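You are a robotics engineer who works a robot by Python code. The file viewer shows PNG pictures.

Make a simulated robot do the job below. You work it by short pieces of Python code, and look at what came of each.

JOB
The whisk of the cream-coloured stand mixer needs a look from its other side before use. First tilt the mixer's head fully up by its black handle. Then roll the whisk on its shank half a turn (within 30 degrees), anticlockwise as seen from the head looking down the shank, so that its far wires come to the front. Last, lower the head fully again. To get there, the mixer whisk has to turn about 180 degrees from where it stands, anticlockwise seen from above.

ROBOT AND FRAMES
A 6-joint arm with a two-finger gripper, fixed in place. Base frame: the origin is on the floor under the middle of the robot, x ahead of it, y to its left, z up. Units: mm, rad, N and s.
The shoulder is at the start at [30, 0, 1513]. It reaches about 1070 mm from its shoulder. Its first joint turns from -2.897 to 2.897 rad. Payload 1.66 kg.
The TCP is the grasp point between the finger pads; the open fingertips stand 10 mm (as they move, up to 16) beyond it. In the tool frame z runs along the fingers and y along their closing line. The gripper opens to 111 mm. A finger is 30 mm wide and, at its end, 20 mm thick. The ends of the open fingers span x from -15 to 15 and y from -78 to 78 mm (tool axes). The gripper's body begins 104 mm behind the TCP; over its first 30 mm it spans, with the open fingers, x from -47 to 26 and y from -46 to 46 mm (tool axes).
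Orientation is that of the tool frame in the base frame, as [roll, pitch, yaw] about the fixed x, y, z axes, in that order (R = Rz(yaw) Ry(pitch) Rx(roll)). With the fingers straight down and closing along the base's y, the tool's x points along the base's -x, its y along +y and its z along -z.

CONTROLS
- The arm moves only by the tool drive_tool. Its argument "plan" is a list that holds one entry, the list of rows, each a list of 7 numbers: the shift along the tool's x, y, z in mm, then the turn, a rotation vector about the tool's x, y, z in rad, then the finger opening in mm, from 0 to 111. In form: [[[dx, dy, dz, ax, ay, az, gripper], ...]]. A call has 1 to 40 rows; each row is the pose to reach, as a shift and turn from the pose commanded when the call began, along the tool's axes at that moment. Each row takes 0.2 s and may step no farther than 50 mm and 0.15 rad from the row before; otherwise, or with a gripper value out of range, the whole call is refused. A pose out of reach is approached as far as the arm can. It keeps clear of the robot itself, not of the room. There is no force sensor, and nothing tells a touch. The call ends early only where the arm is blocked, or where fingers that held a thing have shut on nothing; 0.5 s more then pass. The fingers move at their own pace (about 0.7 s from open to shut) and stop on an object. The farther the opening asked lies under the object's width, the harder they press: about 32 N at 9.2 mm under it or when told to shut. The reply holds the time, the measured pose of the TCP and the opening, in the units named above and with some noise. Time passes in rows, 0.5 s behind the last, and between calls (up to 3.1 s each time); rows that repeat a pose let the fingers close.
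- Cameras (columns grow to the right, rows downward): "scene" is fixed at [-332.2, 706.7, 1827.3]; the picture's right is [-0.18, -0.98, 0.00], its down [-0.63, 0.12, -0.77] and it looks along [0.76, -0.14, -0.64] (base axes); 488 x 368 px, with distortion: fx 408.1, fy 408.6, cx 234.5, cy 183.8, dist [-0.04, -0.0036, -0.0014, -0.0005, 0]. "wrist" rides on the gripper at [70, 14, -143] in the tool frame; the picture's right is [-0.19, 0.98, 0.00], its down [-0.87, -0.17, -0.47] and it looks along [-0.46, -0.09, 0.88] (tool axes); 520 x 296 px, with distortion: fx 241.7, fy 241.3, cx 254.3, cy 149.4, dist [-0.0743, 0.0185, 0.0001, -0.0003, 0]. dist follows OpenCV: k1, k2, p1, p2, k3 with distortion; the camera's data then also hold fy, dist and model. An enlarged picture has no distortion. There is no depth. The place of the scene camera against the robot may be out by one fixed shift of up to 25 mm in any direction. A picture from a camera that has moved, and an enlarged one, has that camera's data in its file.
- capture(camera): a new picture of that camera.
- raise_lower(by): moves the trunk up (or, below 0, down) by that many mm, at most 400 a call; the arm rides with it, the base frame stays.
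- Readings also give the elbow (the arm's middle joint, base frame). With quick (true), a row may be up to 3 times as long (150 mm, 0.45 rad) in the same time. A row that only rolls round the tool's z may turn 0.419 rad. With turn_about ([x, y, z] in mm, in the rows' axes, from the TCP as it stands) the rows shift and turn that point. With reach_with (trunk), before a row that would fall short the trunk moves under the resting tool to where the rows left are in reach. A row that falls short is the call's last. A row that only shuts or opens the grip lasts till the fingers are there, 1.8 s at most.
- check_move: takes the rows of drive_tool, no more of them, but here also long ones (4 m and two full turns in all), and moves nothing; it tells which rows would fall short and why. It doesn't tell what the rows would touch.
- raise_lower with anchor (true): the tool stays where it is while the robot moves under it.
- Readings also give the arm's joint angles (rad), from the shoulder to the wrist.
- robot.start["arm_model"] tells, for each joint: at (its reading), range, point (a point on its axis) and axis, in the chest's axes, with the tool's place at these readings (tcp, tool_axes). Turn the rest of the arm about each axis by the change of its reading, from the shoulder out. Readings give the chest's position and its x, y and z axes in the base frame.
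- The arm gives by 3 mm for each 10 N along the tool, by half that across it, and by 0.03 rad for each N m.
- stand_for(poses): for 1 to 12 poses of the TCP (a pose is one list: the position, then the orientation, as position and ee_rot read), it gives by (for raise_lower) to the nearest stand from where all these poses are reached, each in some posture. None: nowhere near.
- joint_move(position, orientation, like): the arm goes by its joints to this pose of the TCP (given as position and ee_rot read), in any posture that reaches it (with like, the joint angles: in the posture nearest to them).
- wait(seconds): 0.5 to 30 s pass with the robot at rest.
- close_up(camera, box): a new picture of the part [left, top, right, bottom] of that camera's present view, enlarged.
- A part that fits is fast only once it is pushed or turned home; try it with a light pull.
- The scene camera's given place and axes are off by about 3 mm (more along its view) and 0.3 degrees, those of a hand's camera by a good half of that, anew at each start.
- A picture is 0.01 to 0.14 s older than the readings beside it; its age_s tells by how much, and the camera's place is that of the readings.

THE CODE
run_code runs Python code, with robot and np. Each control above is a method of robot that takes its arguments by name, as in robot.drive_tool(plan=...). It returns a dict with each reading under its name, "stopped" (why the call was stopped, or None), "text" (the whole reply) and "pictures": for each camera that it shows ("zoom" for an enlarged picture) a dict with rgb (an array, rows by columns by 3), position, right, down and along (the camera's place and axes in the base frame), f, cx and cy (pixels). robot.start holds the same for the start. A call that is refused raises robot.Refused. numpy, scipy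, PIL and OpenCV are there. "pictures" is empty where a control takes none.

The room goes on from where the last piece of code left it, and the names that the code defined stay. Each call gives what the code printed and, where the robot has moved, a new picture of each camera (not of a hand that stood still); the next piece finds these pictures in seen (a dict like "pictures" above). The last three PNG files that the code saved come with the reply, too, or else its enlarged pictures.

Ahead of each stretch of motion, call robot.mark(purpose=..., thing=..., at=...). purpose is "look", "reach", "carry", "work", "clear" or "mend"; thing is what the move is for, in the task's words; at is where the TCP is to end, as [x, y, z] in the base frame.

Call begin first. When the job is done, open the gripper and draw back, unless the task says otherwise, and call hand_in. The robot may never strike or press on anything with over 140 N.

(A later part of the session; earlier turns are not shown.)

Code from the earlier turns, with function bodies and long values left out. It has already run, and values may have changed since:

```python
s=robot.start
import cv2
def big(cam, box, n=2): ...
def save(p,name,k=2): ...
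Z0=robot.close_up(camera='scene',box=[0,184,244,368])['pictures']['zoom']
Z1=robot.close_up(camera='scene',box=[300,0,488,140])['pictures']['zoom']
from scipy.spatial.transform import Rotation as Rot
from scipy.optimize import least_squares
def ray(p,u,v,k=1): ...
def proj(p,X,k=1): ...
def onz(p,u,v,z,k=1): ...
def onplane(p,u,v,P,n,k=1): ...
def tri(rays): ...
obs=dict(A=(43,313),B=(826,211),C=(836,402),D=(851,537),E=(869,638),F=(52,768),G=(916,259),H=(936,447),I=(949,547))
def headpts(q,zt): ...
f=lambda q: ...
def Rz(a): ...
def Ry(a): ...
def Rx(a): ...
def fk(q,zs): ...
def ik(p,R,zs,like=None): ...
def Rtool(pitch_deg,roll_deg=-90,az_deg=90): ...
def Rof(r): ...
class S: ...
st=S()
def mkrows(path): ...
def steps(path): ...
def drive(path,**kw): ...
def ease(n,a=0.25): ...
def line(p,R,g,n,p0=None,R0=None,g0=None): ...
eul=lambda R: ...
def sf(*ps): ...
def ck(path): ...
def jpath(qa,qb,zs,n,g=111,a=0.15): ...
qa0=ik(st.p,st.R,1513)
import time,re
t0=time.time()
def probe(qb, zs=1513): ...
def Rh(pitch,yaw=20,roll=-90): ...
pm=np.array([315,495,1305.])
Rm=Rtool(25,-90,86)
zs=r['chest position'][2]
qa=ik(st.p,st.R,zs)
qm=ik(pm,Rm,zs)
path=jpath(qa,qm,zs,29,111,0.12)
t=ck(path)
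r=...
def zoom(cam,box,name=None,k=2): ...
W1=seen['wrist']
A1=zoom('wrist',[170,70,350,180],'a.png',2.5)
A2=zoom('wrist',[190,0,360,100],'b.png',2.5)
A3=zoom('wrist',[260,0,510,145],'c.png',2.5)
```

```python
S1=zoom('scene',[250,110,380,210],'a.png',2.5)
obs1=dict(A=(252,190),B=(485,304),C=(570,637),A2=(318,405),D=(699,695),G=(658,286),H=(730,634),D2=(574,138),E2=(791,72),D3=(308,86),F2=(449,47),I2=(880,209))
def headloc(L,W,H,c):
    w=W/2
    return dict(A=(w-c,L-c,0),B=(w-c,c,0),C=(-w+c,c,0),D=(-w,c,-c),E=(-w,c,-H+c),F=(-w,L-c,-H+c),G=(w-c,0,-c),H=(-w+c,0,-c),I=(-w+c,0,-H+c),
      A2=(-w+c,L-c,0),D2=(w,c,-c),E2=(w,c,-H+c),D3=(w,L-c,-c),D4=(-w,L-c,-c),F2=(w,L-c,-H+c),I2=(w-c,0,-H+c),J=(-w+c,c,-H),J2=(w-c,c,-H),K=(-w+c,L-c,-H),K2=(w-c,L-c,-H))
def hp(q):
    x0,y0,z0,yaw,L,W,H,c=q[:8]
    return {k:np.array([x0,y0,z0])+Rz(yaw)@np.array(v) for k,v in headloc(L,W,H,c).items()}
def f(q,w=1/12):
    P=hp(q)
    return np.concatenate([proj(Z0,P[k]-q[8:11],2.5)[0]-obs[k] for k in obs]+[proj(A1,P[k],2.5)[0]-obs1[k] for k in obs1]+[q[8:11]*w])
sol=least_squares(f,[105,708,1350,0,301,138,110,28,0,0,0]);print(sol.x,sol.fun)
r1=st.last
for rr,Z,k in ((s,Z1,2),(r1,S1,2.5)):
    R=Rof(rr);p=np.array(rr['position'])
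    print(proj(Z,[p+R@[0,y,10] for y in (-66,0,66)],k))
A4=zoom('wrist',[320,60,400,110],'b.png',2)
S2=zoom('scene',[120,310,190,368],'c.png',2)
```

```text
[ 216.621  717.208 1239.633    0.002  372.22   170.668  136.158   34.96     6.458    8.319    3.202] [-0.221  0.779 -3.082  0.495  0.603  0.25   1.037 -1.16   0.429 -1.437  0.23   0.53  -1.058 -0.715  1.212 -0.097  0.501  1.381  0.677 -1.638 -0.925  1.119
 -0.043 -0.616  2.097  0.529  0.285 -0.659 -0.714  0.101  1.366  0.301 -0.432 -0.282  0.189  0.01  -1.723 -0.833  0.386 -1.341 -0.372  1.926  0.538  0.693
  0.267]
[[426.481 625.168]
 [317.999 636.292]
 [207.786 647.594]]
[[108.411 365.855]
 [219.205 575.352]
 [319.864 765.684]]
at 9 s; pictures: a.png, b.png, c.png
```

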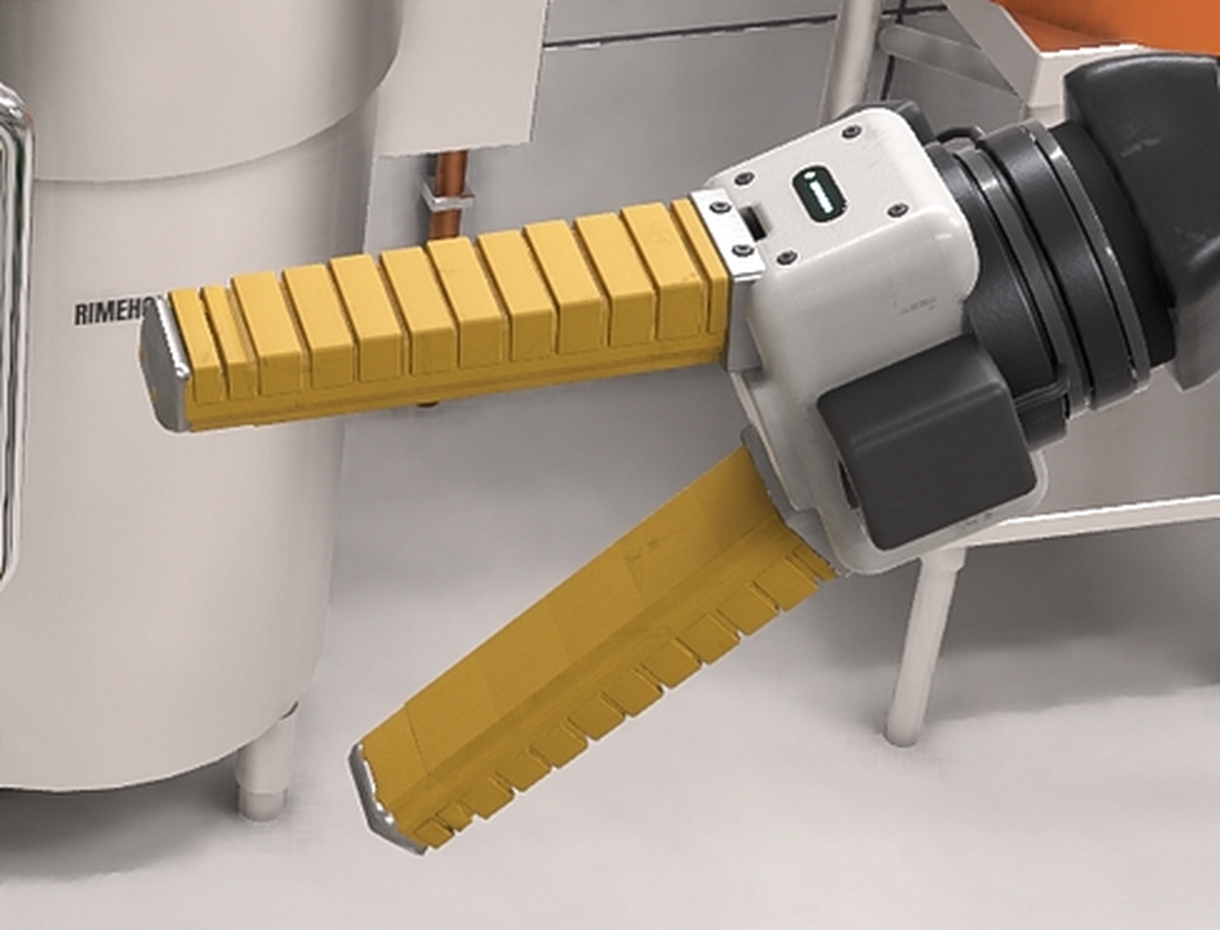

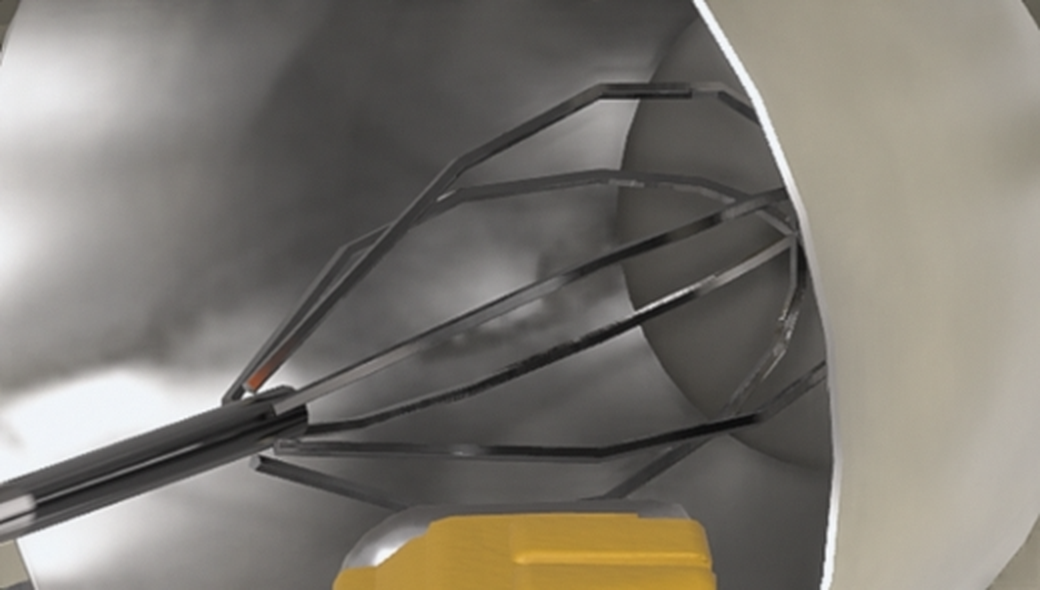

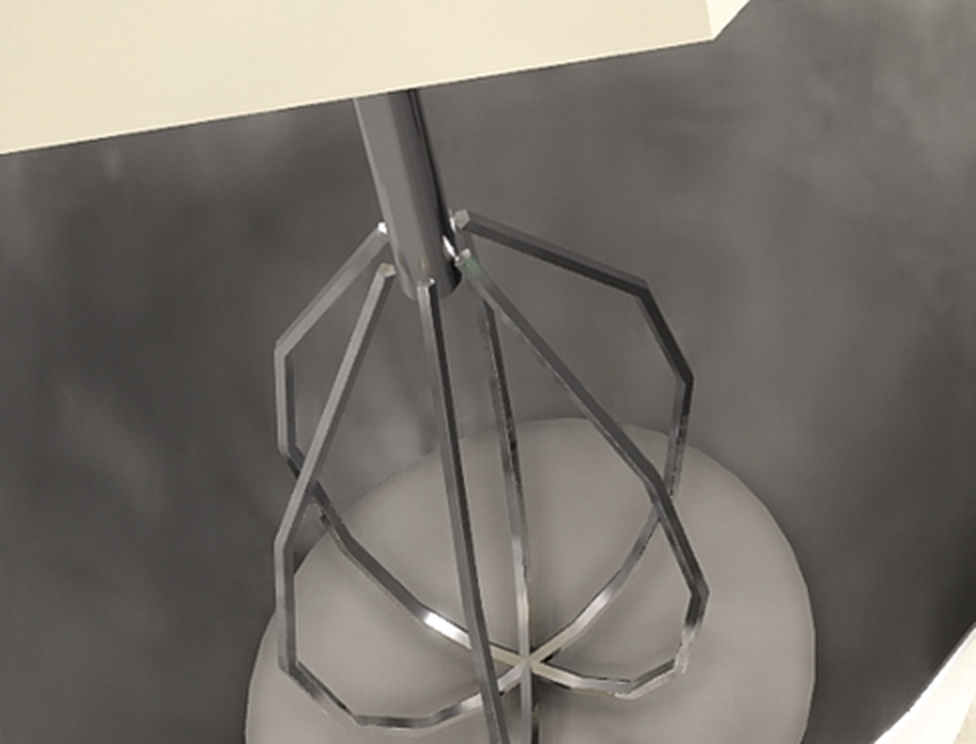

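```python
tips=[(s,Z1,2,[(466,643),(222,661)]),(r1,S1,2.5,[(160,365),(385,800)])]
def f2(q):
    o=[f(q,1/30)]
    for rr,Z,k,uv in tips:
        R=Rof(rr);p=np.array(rr['position'])
        o.append(0.2*(proj(Z,[p+R@[0,y,q[12]]-q[8:11] for y in (-q[11],q[11])],k)-uv).ravel())
    o.append([(q[12]-10)/3])
    return np.concatenate(o)
sol2=least_squares(f2,[*sol.x,66,10]);print(sol2.x,sol2.fun)
hq=sol2.x;off=hq[8:11]
def sh(Z): 
    Z=dict(Z);Z['position']=Z['position']+off;return Z
Z0s=sh(Z0);S2s=sh(S2)
print('bar +x',tri([ray(Z0s,1022,303,2.5),ray(A1,872,266,2.5)]))
print('bar -x',tri([ray(Z0s,1053,485,2.5),ray(A1,926,634,2.5)]))
print('tip',tri([ray(S2s,527,663,2),ray(A4,797,236,2)]))
print('shank end',tri([ray(S2s,431,280,2),ray(A4,298,410,2)]))
print('bolt',tri([ray(Z0s,1016,652,2.5),ray(A3,909,128,2.5)]))
O=hq[:3]
for uv in [(770,245),(835,592)]: print('leg',onplane(A1,*uv,O,np.array([0,1.,0]),2.5))
for uv in [(1018,392),(1060,388)]: print('bar w',onz(Z0s,*uv,1171,2.5))
# column
for x in (130,150,170):
  print(x,[onplane(Z0s,*uv,np.array([x,0,0]),np.array([1.,0,0]),2.5) for uv in [(193,771),(200,843),(262,793),(268,738)]])
for uv in [(413,521),(486,521),(520,578),(390,570)]:
  print(uv,[onplane(A2,*uv,np.array([0,y,0]),np.array([0,1.,0]),2.5) for y in (980,1020,1060)])
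```

```text
[ 214.366  722.52  1237.969    0.002  377.259  173.055  138.076   35.449   -2.925   13.683    9.31    73.011    9.138] [-0.227  0.607 -2.942  0.406  0.721  0.319  1.152 -0.973  0.555 -1.159  0.176  0.73  -0.853 -0.757  1.41   0.019  0.701  1.59   0.801 -1.687 -0.934  1.098
 -0.124 -0.848  2.195  0.443  0.124 -0.921 -0.834  0.115  1.182  0.079 -0.49  -0.195  0.047  0.12  -1.603 -0.866  0.511 -1.376 -0.585  1.973 -0.097  0.456
  0.31  -2.375 -2.208 -1.506 -0.859 -0.706 -0.56  -0.615 -0.416 -0.287]
bar +x (array([ 265.684,  678.459, 1165.252]), [0.6573228493576307, 0.6573228493576397])
bar -x (array([ 165.069,  678.483, 1166.013]), [0.8259522746573864, 0.8259522746572442])
tip (array([213.026, 824.734, 788.9  ]), [0.36629917784737975, 0.3662991778475083])
shank end (array([213.371, 824.946, 939.132]), [0.3329141307877146, 0.3329141307874241])
bolt (array([336.968, 692.167, 779.772]), [0.7608957362372482, 0.760895736237239])
leg [ 266.226  722.52  1169.085]
leg [ 162.884  722.52  1168.337]
bar w [ 210.547  686.358 1171.   ]
bar w [ 209.447  668.584 1171.   ]
130 [array([ 130.   , 1020.511, 1114.607]), array([ 130.   , 1033.224, 1063.181]), array([ 130.   , 1001.397, 1091.697]), array([ 130.   ,  988.864, 1128.637])]
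150 [array([ 150.   , 1033.416, 1083.561]), array([ 150.   , 1046.675, 1029.925]), array([ 150.   , 1013.48 , 1059.666]), array([ 150.   , 1000.409, 1098.194])]
170 [array([ 170.   , 1046.322, 1052.516]), array([ 170.   , 1060.127,  996.668]), array([ 170.   , 1025.564, 1027.635]), array([ 170.   , 1011.953, 1067.752])]
(413, 521) [array([ 317.114,  980.   , 1124.088]), array([ 313.53 , 1020.   , 1109.382]), array([ 309.946, 1060.   , 1094.675])]
(486, 521) [array([ 310.155,  980.   , 1095.111]), array([ 306.125, 1020.   , 1078.547]), array([ 302.094, 1060.   , 1061.982])]
(520, 578) [array([ 286.338,  980.   , 1086.071]), array([ 280.78 , 1020.   , 1068.926]), array([ 275.222, 1060.   , 1051.781])]
(390, 570) [array([ 302.325,  980.   , 1137.458]), array([ 297.793, 1020.   , 1123.609]), array([ 293.26, 1060.  , 1109.76])]
at 9 s; pictures: none, as the robot has not moved
```

```python
def bez(ctrl,R,g,n,a=0.25,rot_end=0.8,R0=None):
    R0=st.R if R0 is None else R0
    w=Rot.from_matrix(R@R0.T).as_rotvec();o=[]
    for t in ease(n,a):
        c=np.array(ctrl,float)
        while len(c)>1: c=c[:-1]*(1-t)+c[1:]*t
        o.append((c[0],Rot.from_rotvec(w*min(1,t/rot_end)).as_matrix()@R0,g))
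    return o
bar=np.array([215,678,1167.]);Rg=Rtool(28)
pre=bar-35*Rg[:,2]
path=bez([st.p,pre-70*Rg[:,2],pre],Rg,55,10)
print(steps(path)); 
for p,R,g in path: print(p,ik(p,R,zs))
t=ck(path);print(t)
robot.mark(purpose='reach',thing="mixer head's black handle",at=list(map(float,bar)))
if t.startswith('every'): r=drive(path)
B1=zoom('wrist',[100,0,400,170],'a.png',2.5)
```

```text
[36.241  0.015]
[ 309.738  499.795 1300.309] [-0.801  0.358  0.     2.689  0.943  0.807 -2.677]
[ 294.804  513.938 1286.712] [-0.852  0.402  0.     2.733  0.91   0.774 -2.635]
[ 273.778  535.585 1266.644] [-0.926  0.472  0.     2.788  0.857  0.73  -2.569]
[ 255.111  557.383 1247.457] [-0.992  0.541  0.     2.829  0.804  0.695 -2.505]
[ 240.     578.169 1230.255] [-1.047  0.604  0.     2.853  0.756  0.67  -2.448]
[ 228.444  597.943 1215.039] [-1.089  0.66   0.     2.863  0.715  0.655 -2.402]
[ 220.444  616.703 1201.808] [-1.121  0.709  0.     2.86   0.685  0.648 -2.369]
[ 216.138  633.587 1191.078] [-1.145  0.753  0.     2.854  0.661  0.637 -2.339]
[ 215.071  643.78  1185.224] [-1.156  0.778  0.     2.847  0.649  0.63  -2.324]
[ 215.     647.097 1183.432] [-1.159  0.785  0.     2.845  0.645  0.628 -2.32 ]
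every row is in reach
clock: 11.2
position: [214.8, 648.9, 1182.7]
ee_rot: [-2.056, 0.002, -0.002]
gripper_width: 54.8
joint angles: [-1.164, 0.787, 0.0, 2.845, 0.642, 0.621, -2.313]
elbow: [133.5, 244.3, 1629.5]
joints allow a turn about the tool's z of: [5.236, -0.698]
trunk travel left (down, up): [-361.0, 229.0]
chest position: [0.4, 0.2, 1366.5]
chest axes: [[1.0, 0.0, -0.0001], [0.0, 1.0, 0.0], [0.0001, 0.0, 1.0]]
err [-0.2    1.803 -0.732] [ 0.003  0.002 -0.002]
at 11 s; pictures: scene, wrist, a.png
```

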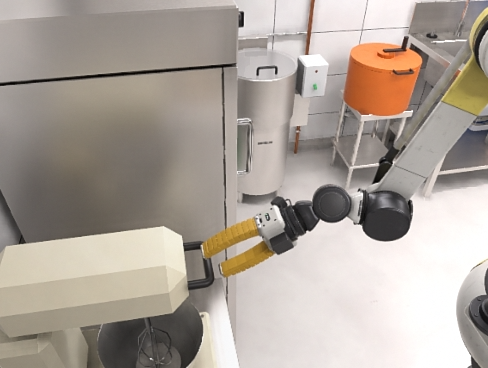

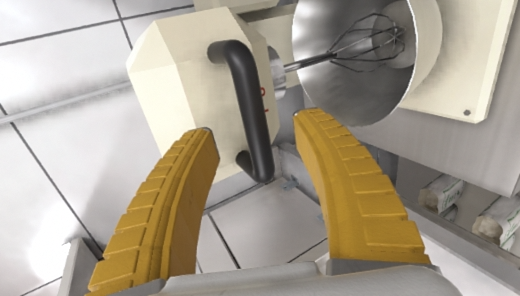

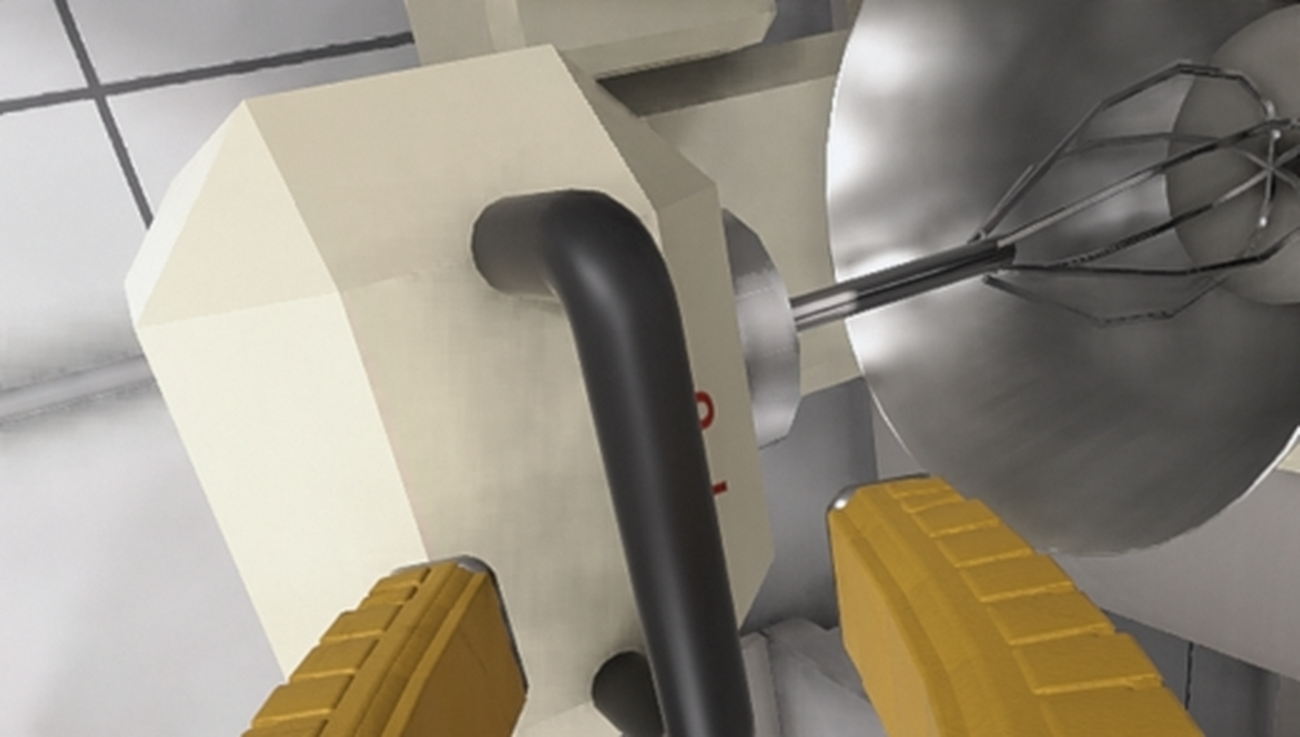

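```python
obs2=dict(B=(138,327),D2=(246,100),E2=(552,45),G=(338,291),I2=(657,210),J2=(715,184))
P=hp(hq)
for k in obs2: print(k,proj(B1,P[k],2.5),obs2[k])
def f3(q):
    P=hp(q);return np.concatenate([f2(q)]+[0.5*(proj(B1,P[k],2.5)[0]-obs2[k]) for k in obs2])
sol3=least_squares(f3,hq);print(sol3.x,sol3.fun)
print(tri([ray(A4,797,236,2),ray(B1,1270,171,2.5)]))
for uv in [(603,440),(704,440),(653,440)]: print(onplane(B1,*uv,np.array([0,678.,0]),np.array([0,1.,0]),2.5))
B2=zoom('wrist',[310,0,430,85],'a.png',2)
B3=zoom('scene',[170,210,280,300],'b.png',2)
```

```text
B [[144.97  332.072]] (138, 327)
D2 [[250.565 109.098]] (246, 100)
E2 [[550.553  52.312]] (552, 45)
G [[343.511 296.413]] (338, 291)
I2 [[651.908 216.509]] (657, 210)
J2 [[712.05  188.001]] (715, 184)
[ 215.924  718.998 1239.017    0.002  374.325  171.622  137.206   35.164    2.84    10.162    5.699   72.458    7.507] [-0.389  0.764 -3.001  0.373  0.733  0.124  1.189 -1.22   0.644 -1.084  0.387  1.019 -0.936 -0.819  1.386 -0.207  0.715  1.688  0.645 -1.843 -0.883  0.693
  0.048 -0.861  2.084  0.373  0.483 -0.838 -0.518 -0.383  1.6    0.027 -0.32  -0.858  1.261 -0.831 -1.725 -1.101  0.991 -1.77   0.81   1.129  0.095  0.339
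  0.19  -2.303 -2.636 -1.406 -1.297 -0.85  -0.198 -0.697  0.002 -0.831 -0.161  1.143 -0.833  1.821 -1.464  0.812  0.001  0.929 -2.78   1.09  -1.395  0.085]
(array([213.544, 820.452, 792.883]), [0.6861930944880728, 0.6861930944881296])
[ 235.99   678.    1174.644]
[ 229.886  678.    1155.096]
[ 233.047  678.    1165.219]
at 11 s; pictures: a.png, b.png
```

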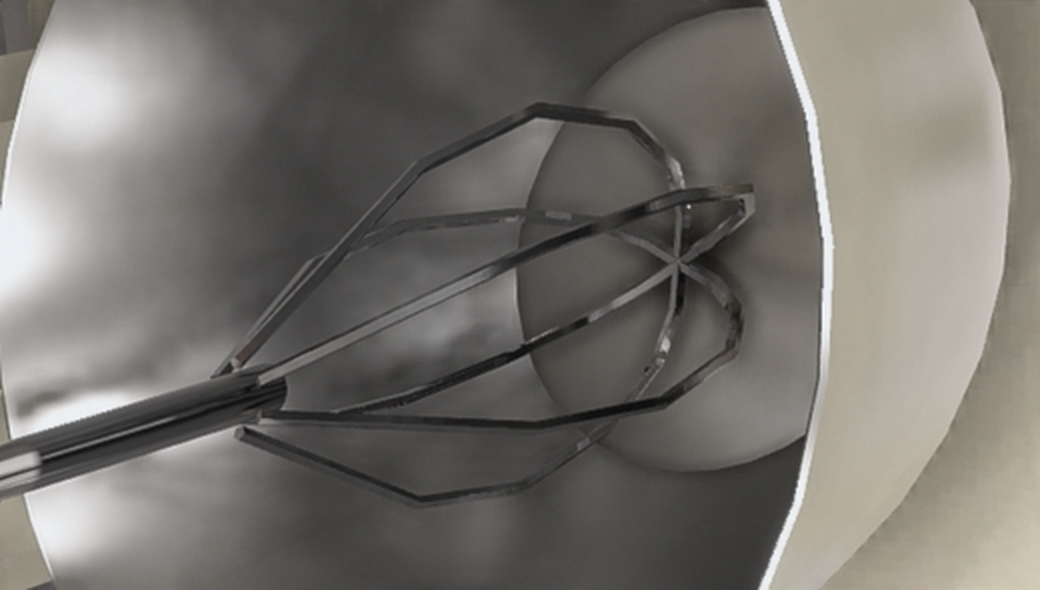

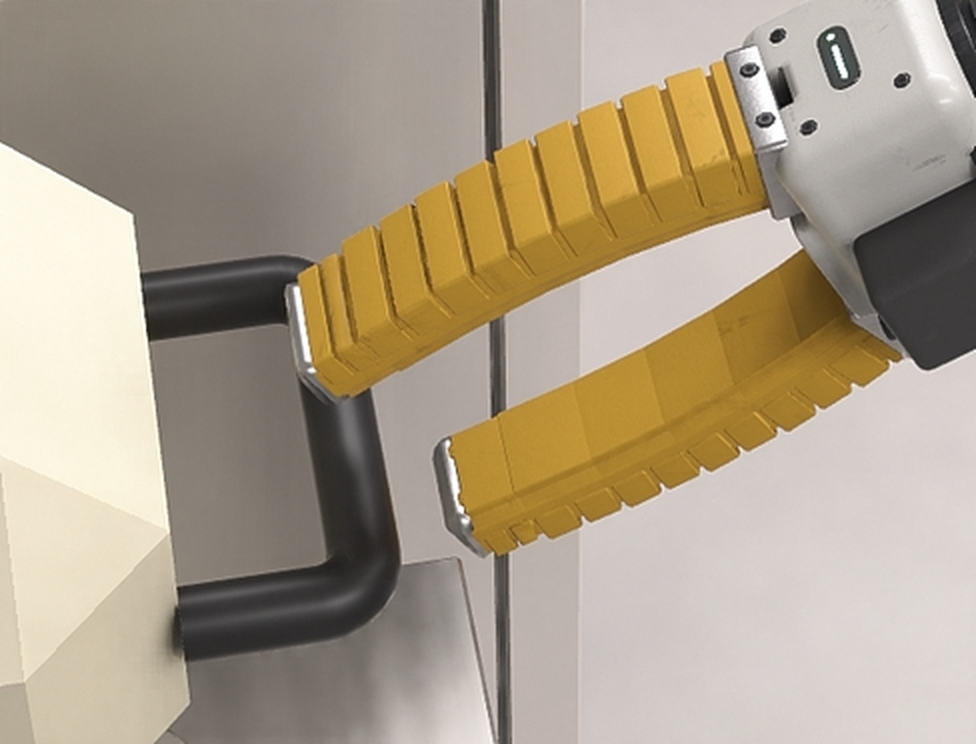

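```python
hq=sol3.x;off=hq[8:11]
bar=np.array([215.5,674,1168.])
gp=bar+4*Rg[:,2]
path=line(gp,Rg,42,3)+[(gp,Rg,0)]
r=drive(path)
C1=zoom('wrist',[130,20,380,200],'a.png',2)
C2=zoom('scene',[170,210,280,300],'b.png',2)
```

```text
clock: 13.2
position: [214.7, 684.2, 1163.6]
ee_rot: [-2.058, 0.002, 0.001]
gripper_width: 4.4
joint angles: [-1.19, 0.867, 0.0, 2.812, 0.613, 0.607, -2.278]
elbow: [135.3, 266.0, 1607.7]
joints allow a turn about the tool's z of: [5.236, -0.698]
trunk travel left (down, up): [-361.0, 229.0]
chest position: [1.0, 0.5, 1366.1]
chest axes: [[1.0, 0.0, -0.0002], [0.0, 1.0, -0.0012], [0.0002, 0.0012, 1.0]]
err [-0.8    6.668 -2.522] [0.001 0.002 0.001]
at 13 s; pictures: scene, wrist, a.png, b.png
```

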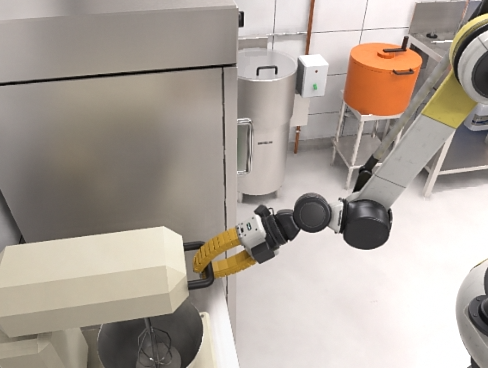

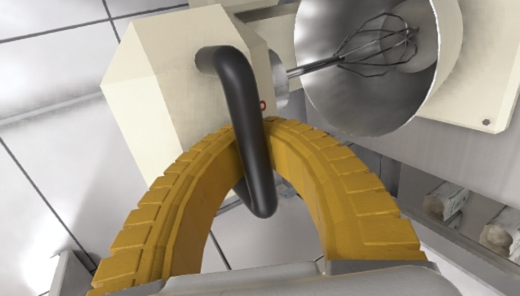

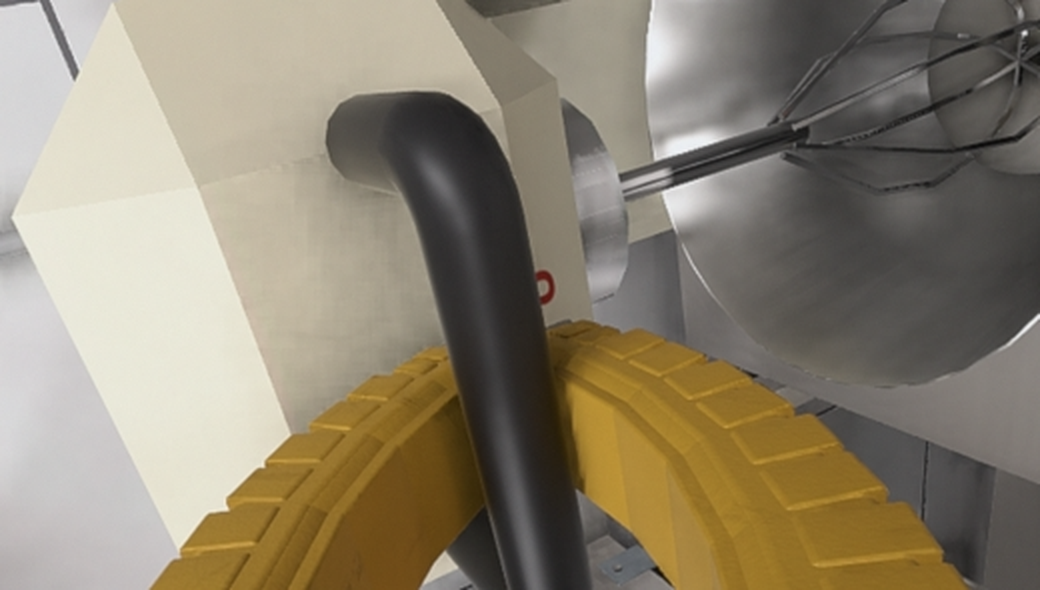

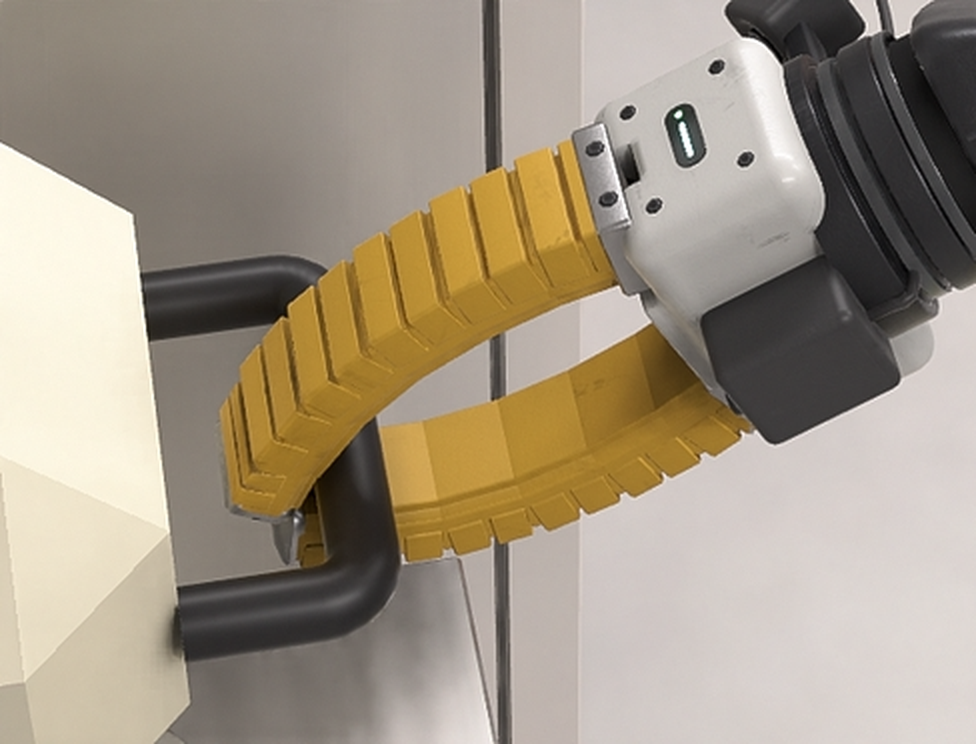

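```python
hinge=np.array([215.5,1065,1112.])
def barat(th,h=None):
    h=hinge if h is None else h
    return h+Rx(-np.radians(th))@(bar-h)
def arc(th0,th1,p0,p1,n,d=11,g=0,roll=-90,a=0.25,corr0=np.zeros(3)):
    o=[]
    for t in ease(n,a):
        R=Rtool(p0+(p1-p0)*t,roll);o.append((barat(th0+(th1-th0)*t)+d*R[:,2]+corr0*max(0,1-3*t),R,g))
    return o
path=arc(0,20,28,31,10);print(steps(path),path[-1][0])
t=ck(path+arc(20,70,31,33,10));print(t)
robot.mark(purpose='work',thing="mixer head, tilt up by its black handle",at=list(map(float,path[-1][0])))
r=drive(path)
D1=zoom('wrist',[80,0,520,250],'a.png',2.5)
D2=zoom('scene',[0,150,260,368],'b.png',2.5)
```

```text
[18.308  0.007] [ 215.5    726.162 1292.687]
would fall short: row 19, 20 (row 19: the arm is stretched; short by 25.0 mm and 0.0 rad; the last pose is in reach with the trunk moved by 150.0 mm; with reach_with the robot looks for a place from which the rows are in reach)
clock: 15.4
position: [214.9, 725.9, 1286.0]
ee_rot: [-2.1, 0.002, 0.001]
gripper_width: 4.3
joint angles: [-1.222, 0.609, 0.0, 2.419, 0.527, 0.627, -2.192]
elbow: [104.0, 199.6, 1674.7]
joints allow a turn about the tool's z of: [5.061, -0.698]
trunk travel left (down, up): [-361.0, 229.0]
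chest position: [1.0, 0.6, 1366.1]
chest axes: [[1.0, 0.0, -0.0002], [0.0, 1.0, -0.0006], [0.0002, 0.0006, 1.0]]
err [-0.6   -0.262 -6.687] [0.012 0.002 0.001]
at 15 s; pictures: scene, wrist, a.png, b.png
```

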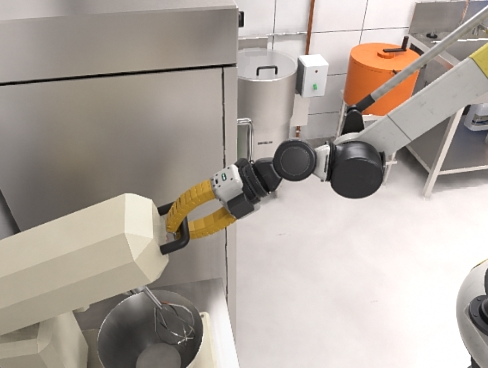

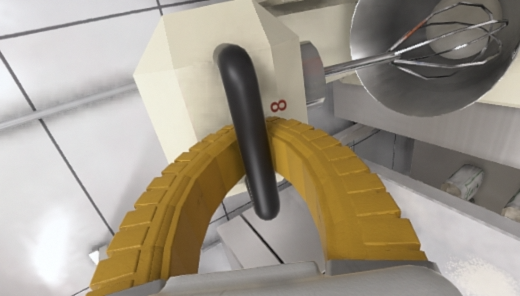

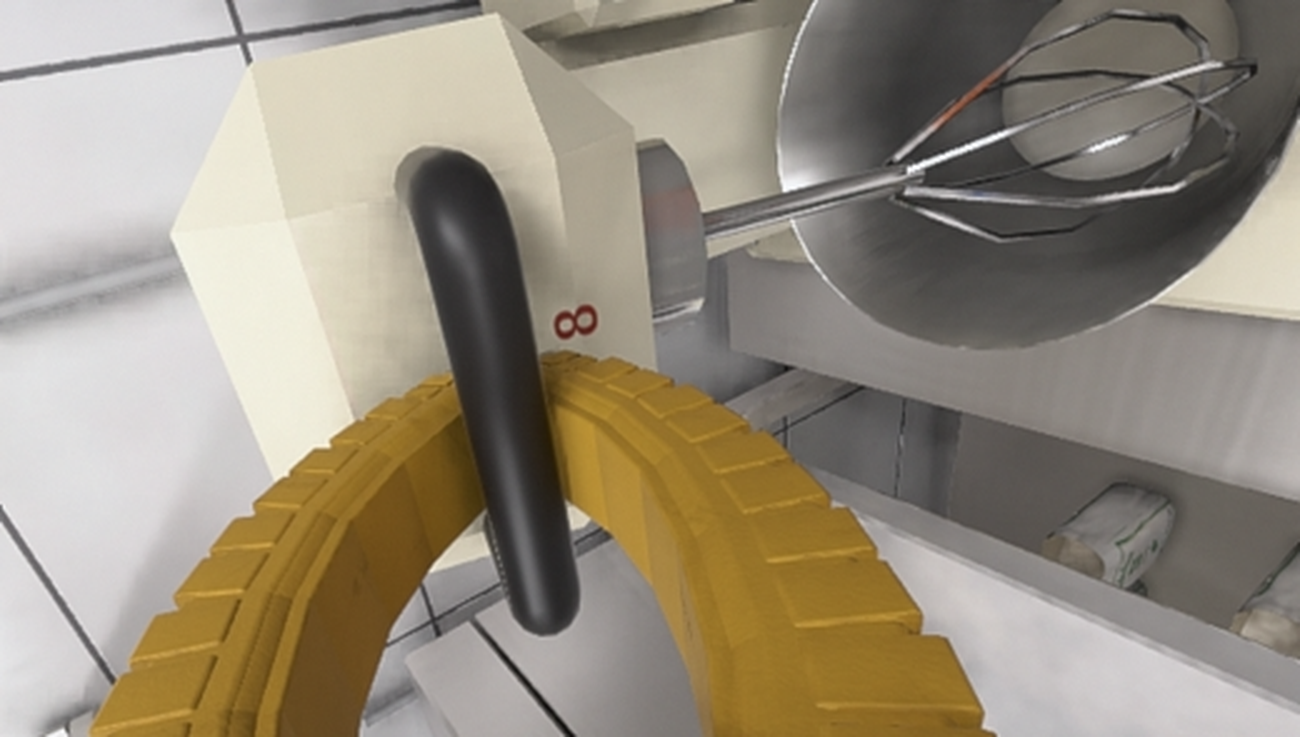

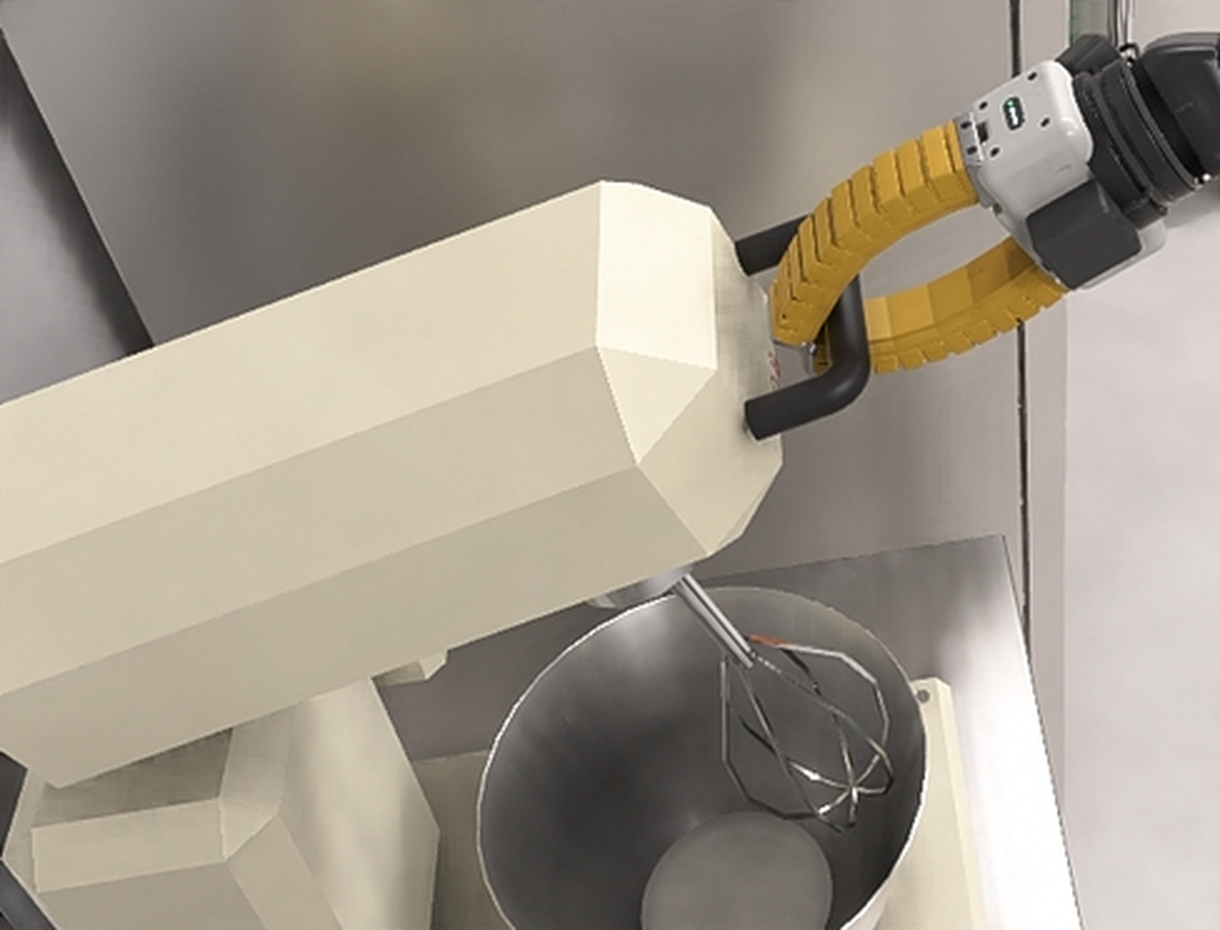

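```python
oD2=dict(B=(601,182),C=(596,345),D=(637,464),E=(708,557),F=(60,788),G=(711,207),H=(716,368),I=(783,463))
oD1=dict(B=(171,234),D2=(252,64),E2=(496,13),G=(287,219),I2=(556,157),J2=(633,129))
P=hp(hq)
def rotp(X,hy,hz,th):
    h=np.array([0,hy,hz]);return h+Rx(-np.radians(th))@(X-h)
def fh(x,w1=1,w2=.4):
    return np.concatenate([w1*(proj(sh(D2),rotp(P[k],*x),2.5)[0]-oD2[k]) for k in oD2]+[w2*(proj(D1,rotp(P[k],*x),2.5)[0]-oD1[k]) for k in oD1])
for w in ((1,0),(0,1),(1,.4)):
    so=least_squares(fh,[1065,1112,19],args=w);print(so.x,so.fun)
tip1=tri([ray(sh(D2),853,790,2.5),ray(D1,1198,103,2.5)]);print(tip1,rotp(np.array([214,821,792]),*so.x))
b1=np.array(r['position'])-11*Rof(r)[:,2];print(b1,np.linalg.norm((b1-hinge)[1:]),np.linalg.norm((bar-hinge)[1:]),rotp(bar,*so.x))
```

```text
[1098.816 1102.007   17.72 ] [ 0.283 -1.168  0.455  0.364 -0.079  0.332  2.094 -1.557 -0.675  0.77  -1.85  -0.074  0.288  1.415 -0.616  0.104 -0.     0.    -0.     0.    -0.     0.
 -0.     0.    -0.     0.    -0.     0.   ]
[1103.467 1104.754   17.351] [ 0.    -0.     0.     0.     0.     0.     0.    -0.     0.    -0.     0.     0.     0.     0.     0.     0.     1.618  2.583 -0.222  4.17   2.059  4.113
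  1.934  4.581 -0.653  3.885 -0.347  0.434]
[1098.254 1101.742   17.682] [ 0.669 -0.556  0.887  0.983  0.284  0.93   2.31  -0.993 -0.557  1.026 -1.535  0.566  0.634  2.061 -0.41   0.712  0.451  0.81  -0.635  2.042 -0.38   2.089
 -0.296  1.749 -2.033  1.722 -1.42   0.325]
(array([215.476, 739.677, 889.681]), [0.46601376087722646, 0.466013760877167]) [214.    740.019 890.845]
[ 214.921  716.405 1291.553] 392.11995659949105 394.989873287911 [ 215.5    714.168 1293.73 ]
at 15 s; pictures: none, as the robot has not moved
```

```python
hinge=np.array([215.5,1094.5,1102.])
rad0=np.linalg.norm((bar-hinge)[1:]);a0=np.arctan2(bar[2]-hinge[2],hinge[1]-bar[1])
def polar(p,R,d=11):
    b=np.array(p)-d*R[:,2]-hinge
    return np.degrees(np.arctan2(b[2],-b[1])-a0),np.hypot(b[1],b[2])-rad0
def qdrive(path,**kw):
    r=robot.drive_tool(plan=[mkrows(path)],**kw); st.last=r
    if r['stopped'] is None: st.p,st.R,st.g=np.array(path[-1][0],float),path[-1][1],path[-1][2]
    else: print('STOPPED',r['text']); st.p,st.R=np.array(r['position']),Rof(r)
    return r
th,dr=polar(st.p,st.R);print(th,dr,polar(r['position'],Rof(r)))
robot.mark(purpose='work',thing="mixer head, tilt fully up by its black handle",at=list(map(float,barat(55))))
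r=qdrive(arc(th,33,31,31,8));th=33
def rep(r,th):
    tm,dr=polar(r['position'],Rof(r));lag=np.radians(th-tm)*rad0
    print(r['clock'],round(th,2),round(tm,2),'lag',round(lag,1),'dr',round(dr,1),'g',r['gripper_width'],np.array(r['position'])-st.p,r['chest position'][2]);return lag
lags=[rep(r,th)]
while th<59 and r['stopped'] is None and lags[-1]<12:
    r=qdrive(arc(th,th+1.25,31,31,1));th+=1.25
    lags.append(rep(r,th))
    if r['gripper_width']>7 or (len(lags)>2 and lags[-1]>np.median(lags[-5:-1])+2.5): break
print(r['text'])
```

```text
18.544019702005563 0.10076120586029447 (np.float64(17.70617685624583), np.float64(-2.698276838007928))
17.4 33 32.63 lag 2.8 dr -3.8 g 4.3 [-0.3    1.086 -4.508] 1366.1
17.9 34.25 33.83 lag 3.1 dr -3.4 g 4.2 [ 0.6    0.407 -4.449] 1366.1
18.5 35.5 35.21 lag 2.1 dr -4.1 g 4.2 [ 0.     1.48  -4.252] 1365.9
19.1 36.75 36.51 lag 1.8 dr -3.3 g 4.2 [-0.1    1.109 -3.513] 1365.9
19.7 38.0 37.76 lag 1.8 dr -3.6 g 3.8 [ 0.     1.196 -3.729] 1365.9
20.3 39.25 39.1 lag 1.1 dr -3.6 g 3.8 [ 0.1    1.645 -3.297] 1365.9
20.9 40.5 40.26 lag 1.8 dr -2.7 g 4.5 [-0.8    0.458 -3.114] 1365.9
21.5 41.75 41.47 lag 2.1 dr -3.3 g 4.5 [-0.3    0.54  -3.778] 1365.9
21.9 43.0 42.77 lag 1.7 dr -3.1 g 4.5 [-0.4    0.593 -3.384] 1364.4
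22.5 44.25 44.06 lag 1.4 dr -4.1 g 4.5 [-1.     1.422 -4.031] 1364.4
23.1 45.5 45.27 lag 1.7 dr -3.7 g 4.5 [-0.9    0.829 -3.916] 1364.4
23.7 46.75 46.44 lag 2.3 dr -3.2 g 4.5 [ 0.9    0.018 -3.837] 1364.4
24.4 48.0 47.87 lag 1.0 dr -4.3 g 4.5 [ 0.2    1.593 -3.99 ] 1365.5
25.1 49.25 48.95 lag 2.2 dr -4.5 g 5.6 [ 1.     0.557 -4.873] 1365.5
25.7 50.5 50.04 lag 3.4 dr -8.2 g 8.3 [ 0.2    1.415 -8.584] 1365.9
clock: 25.7
position: [215.7, 888.8, 1454.2]
ee_rot: [-2.093, 0.002, 0.002]
gripper_width: 8.3
joint angles: [-1.302, 0.749, 0.0, 1.744, 0.438, 0.581, -2.08]
elbow: [97.4, 244.9, 1640.2]
joints allow a turn about the tool's z of: [5.061, -0.873]
trunk travel left (down, up): [-361.0, 229.0]
chest position: [1.5, 0.6, 1365.9]
chest axes: [[1.0, 0.0, -0.0007], [0.0, 1.0, -0.0013], [0.0007, 0.0013, 1.0]]
at 26 s; pictures: scene, wrist
```

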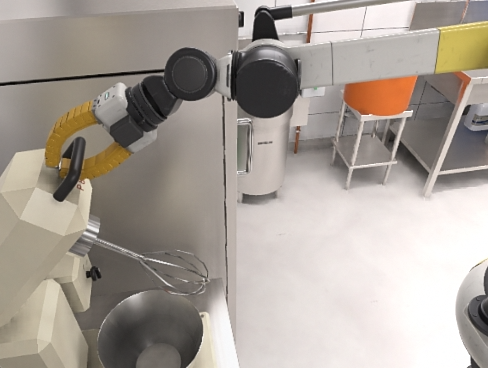

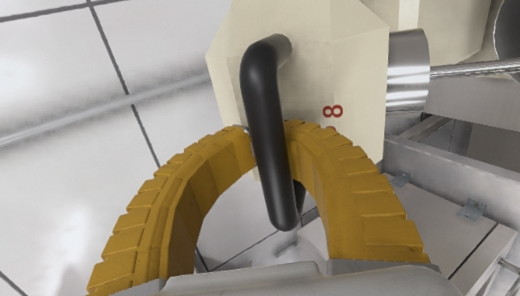

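```python
E1=zoom('wrist',[160,0,520,240],'a.png',2.5)
E2=zoom('scene',[0,110,220,310],'b.png',2.5)
E3=zoom('scene',[0,120,110,210],'c.png',2.5)
for k in 'BCDEGHIJ': print(k,proj(sh(E2),rotp(P[k],*hinge[1:],48.5),2.5))
```

```text
B [[176.511 202.61 ]]
C [[102.868 387.769]]
D [[192.592 508.107]]
E [[400.731 584.716]]
G [[321.101 180.798]]
H [[266.87 361.54]]
I [[466.464 444.841]]
J [[510.428 547.415]]
at 29 s; pictures: a.png, b.png, c.png
```

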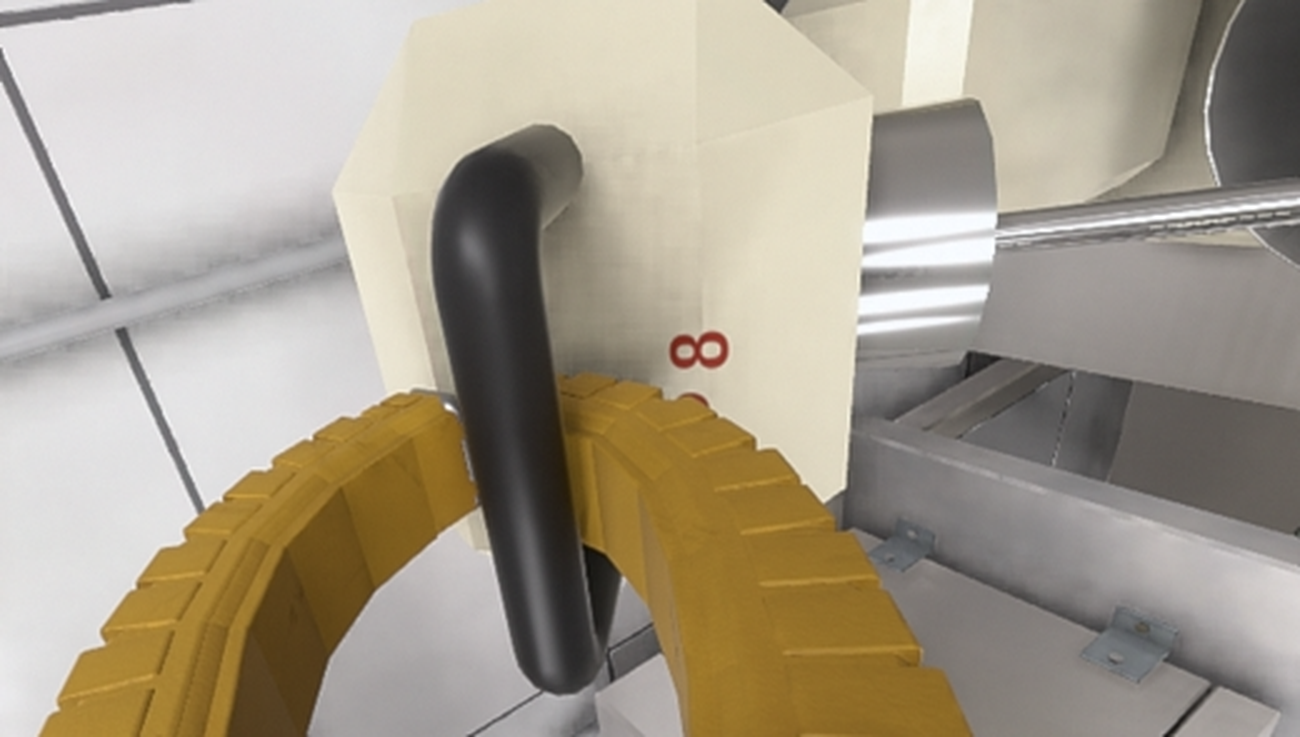

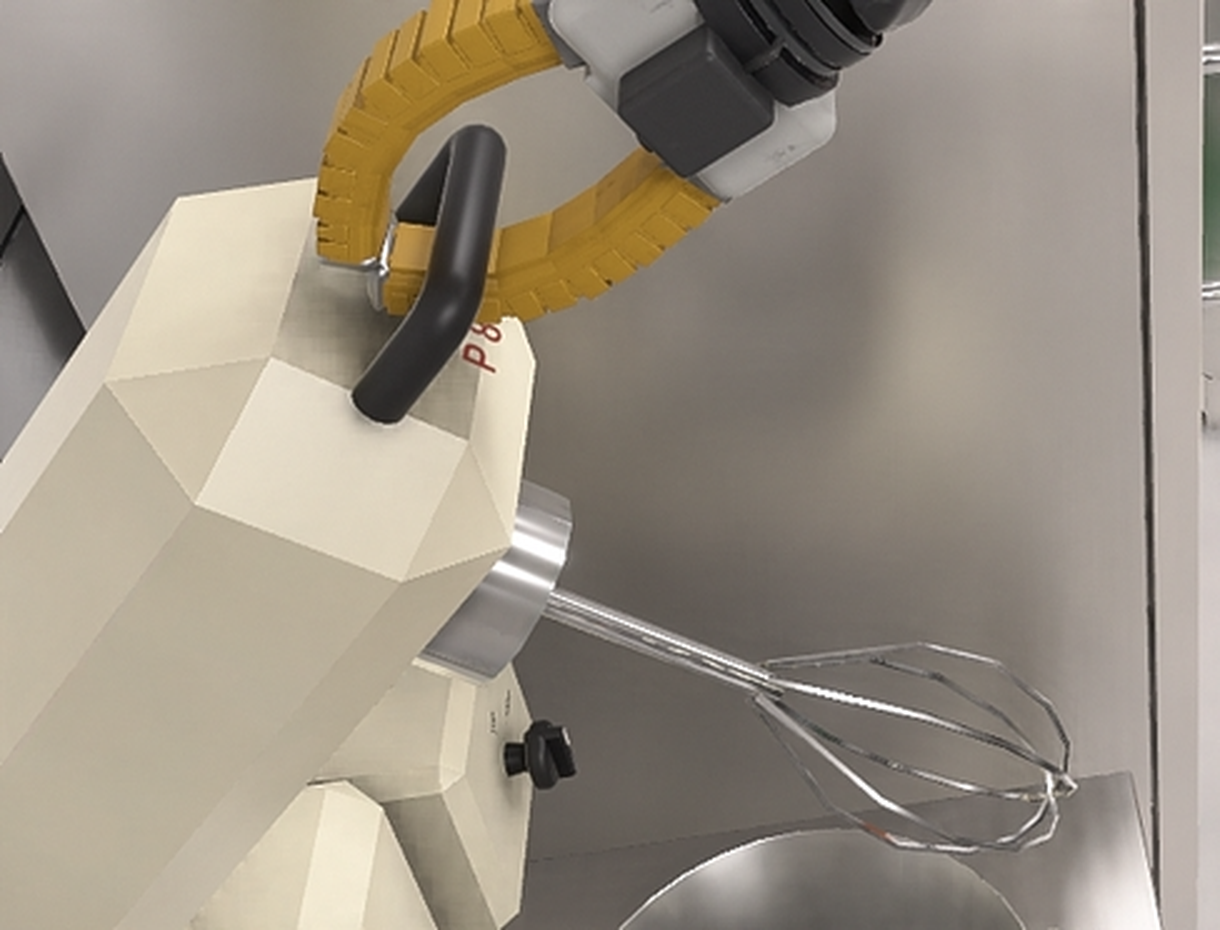

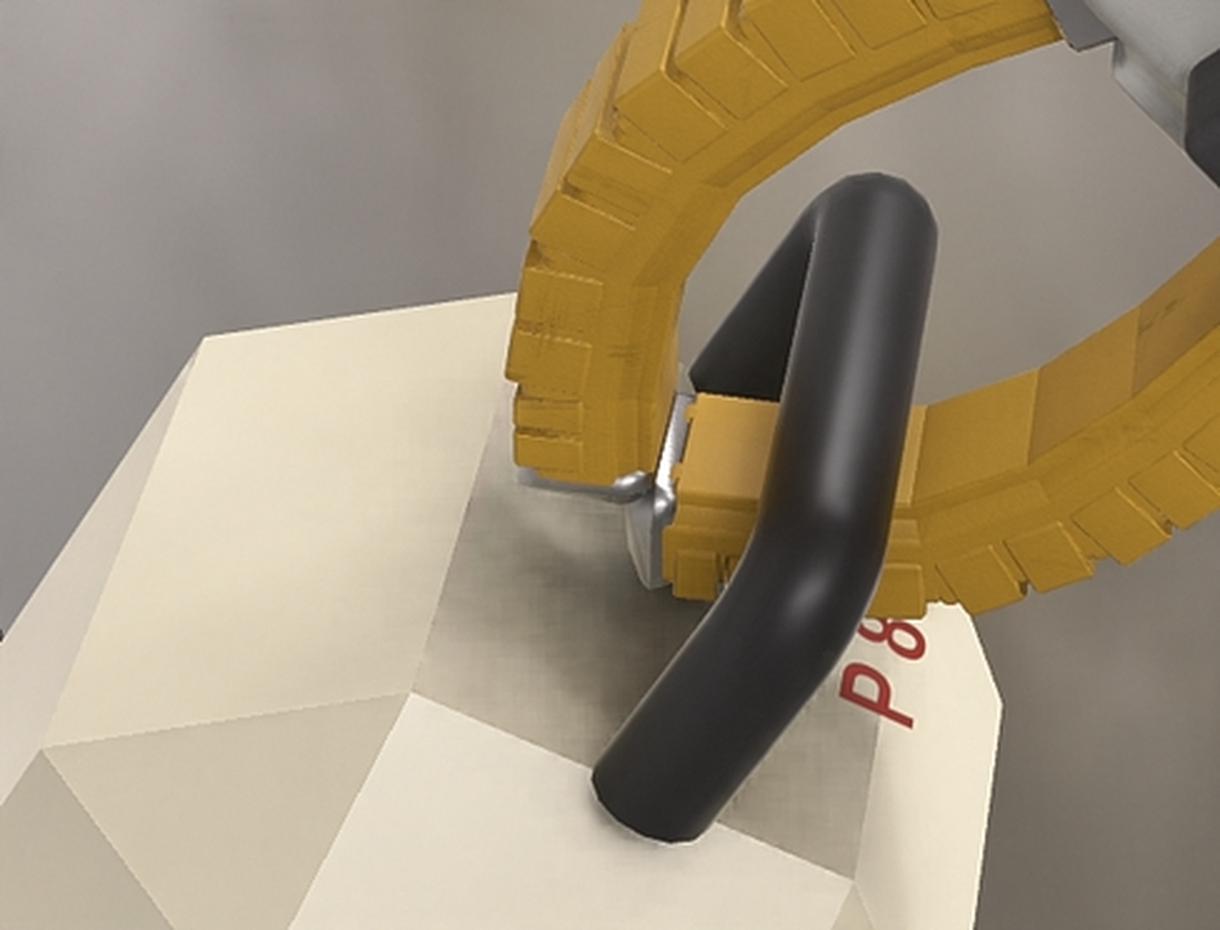

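```python
oE2=dict(B=(177,198),C=(104,382),D=(195,502),E=(400,581),H=(270,358),I=(469,440),J=(512,545))
oE1=dict(B=(332,191),D2=(414,22),G=(392,196),I2=(697,146),J2=(872,96))
def fh2(x):
    return np.concatenate([proj(sh(E2),rotp(P[k],x[0],x[1],x[3]),2.5)[0]-oE2[k] for k in oE2]+[.3*(proj(E1,rotp(P[k],x[0],x[1],x[3]),2.5)[0]-oE1[k]) for k in oE1]+[fh(x[:3])])
so=least_squares(fh2,[1094,1102,18,48]);print(so.x,so.fun)
Ea=zoom('scene',[0,110,220,310])
r=qdrive(arc(50.5,51.0,31,38,3));rep(r,51)
Eb=zoom('scene',[0,110,220,310],'a.png',2.5)
def flow(a,b,pts,k=2.5):
    g=lambda z:cv2.cvtColor(z['rgb'],cv2.COLOR_RGB2GRAY)
    p0=((np.array(pts,np.float32)+.5)/k-.5).reshape(-1,1,2).astype(np.float32)
    p1,_,_=cv2.calcOpticalFlowPyrLK(g(a),g(b),p0,None,winSize=(21,21),maxLevel=2)
    return (p1-p0)[:,0]*k
pts=[oE2[k] for k in 'BCDEJ']+[(765,685),(1060,790)]
print(flow(E2,Ea,pts));print(flow(E2,Eb,pts))
print('1 deg =',proj(sh(E2),rotp(P['C'],*hinge[1:],49.5),2.5)-proj(sh(E2),rotp(P['C'],*hinge[1:],48.5),2.5))
```

```text
[1097.983 1101.812   17.695   48.047] [ 2.284  0.609  1.911  1.495  0.397  2.497  2.811  1.372  0.575  0.21   0.329  2.767  0.036  0.686 -2.551  2.108 -3.692  3.316 -4.043  2.634 -7.432  3.319
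 -7.591  3.597  0.631 -0.526  0.844  1.016  0.26   0.954  2.32  -0.982 -0.435  1.105 -1.565  0.578  0.602  2.074 -0.409  0.713  0.471  0.803 -0.619  2.041
 -0.368  2.087 -0.293  1.746 -2.032  1.722 -1.405  0.323]
31.4 51 50.51 lag 3.6 dr -10.9 g 10.4 [  1.1     2.569 -10.953] 1365.4
[[ 0.015 -0.033]
 [-0.009  0.008]
 [ 0.025  0.016]
 [ 0.066 -0.022]
 [-0.013 -0.001]
 [-0.005 -0.001]
 [-0.001  0.004]]
[[ 0.137  0.036]
 [ 0.019 -0.085]
 [ 0.096 -0.047]
 [ 0.328  0.146]
 [-0.047 -0.001]
 [-0.012  0.005]
 [-0.002  0.002]]
1 deg = [[-23.187  -2.731]]
at 31 s; pictures: scene, wrist, a.png
```

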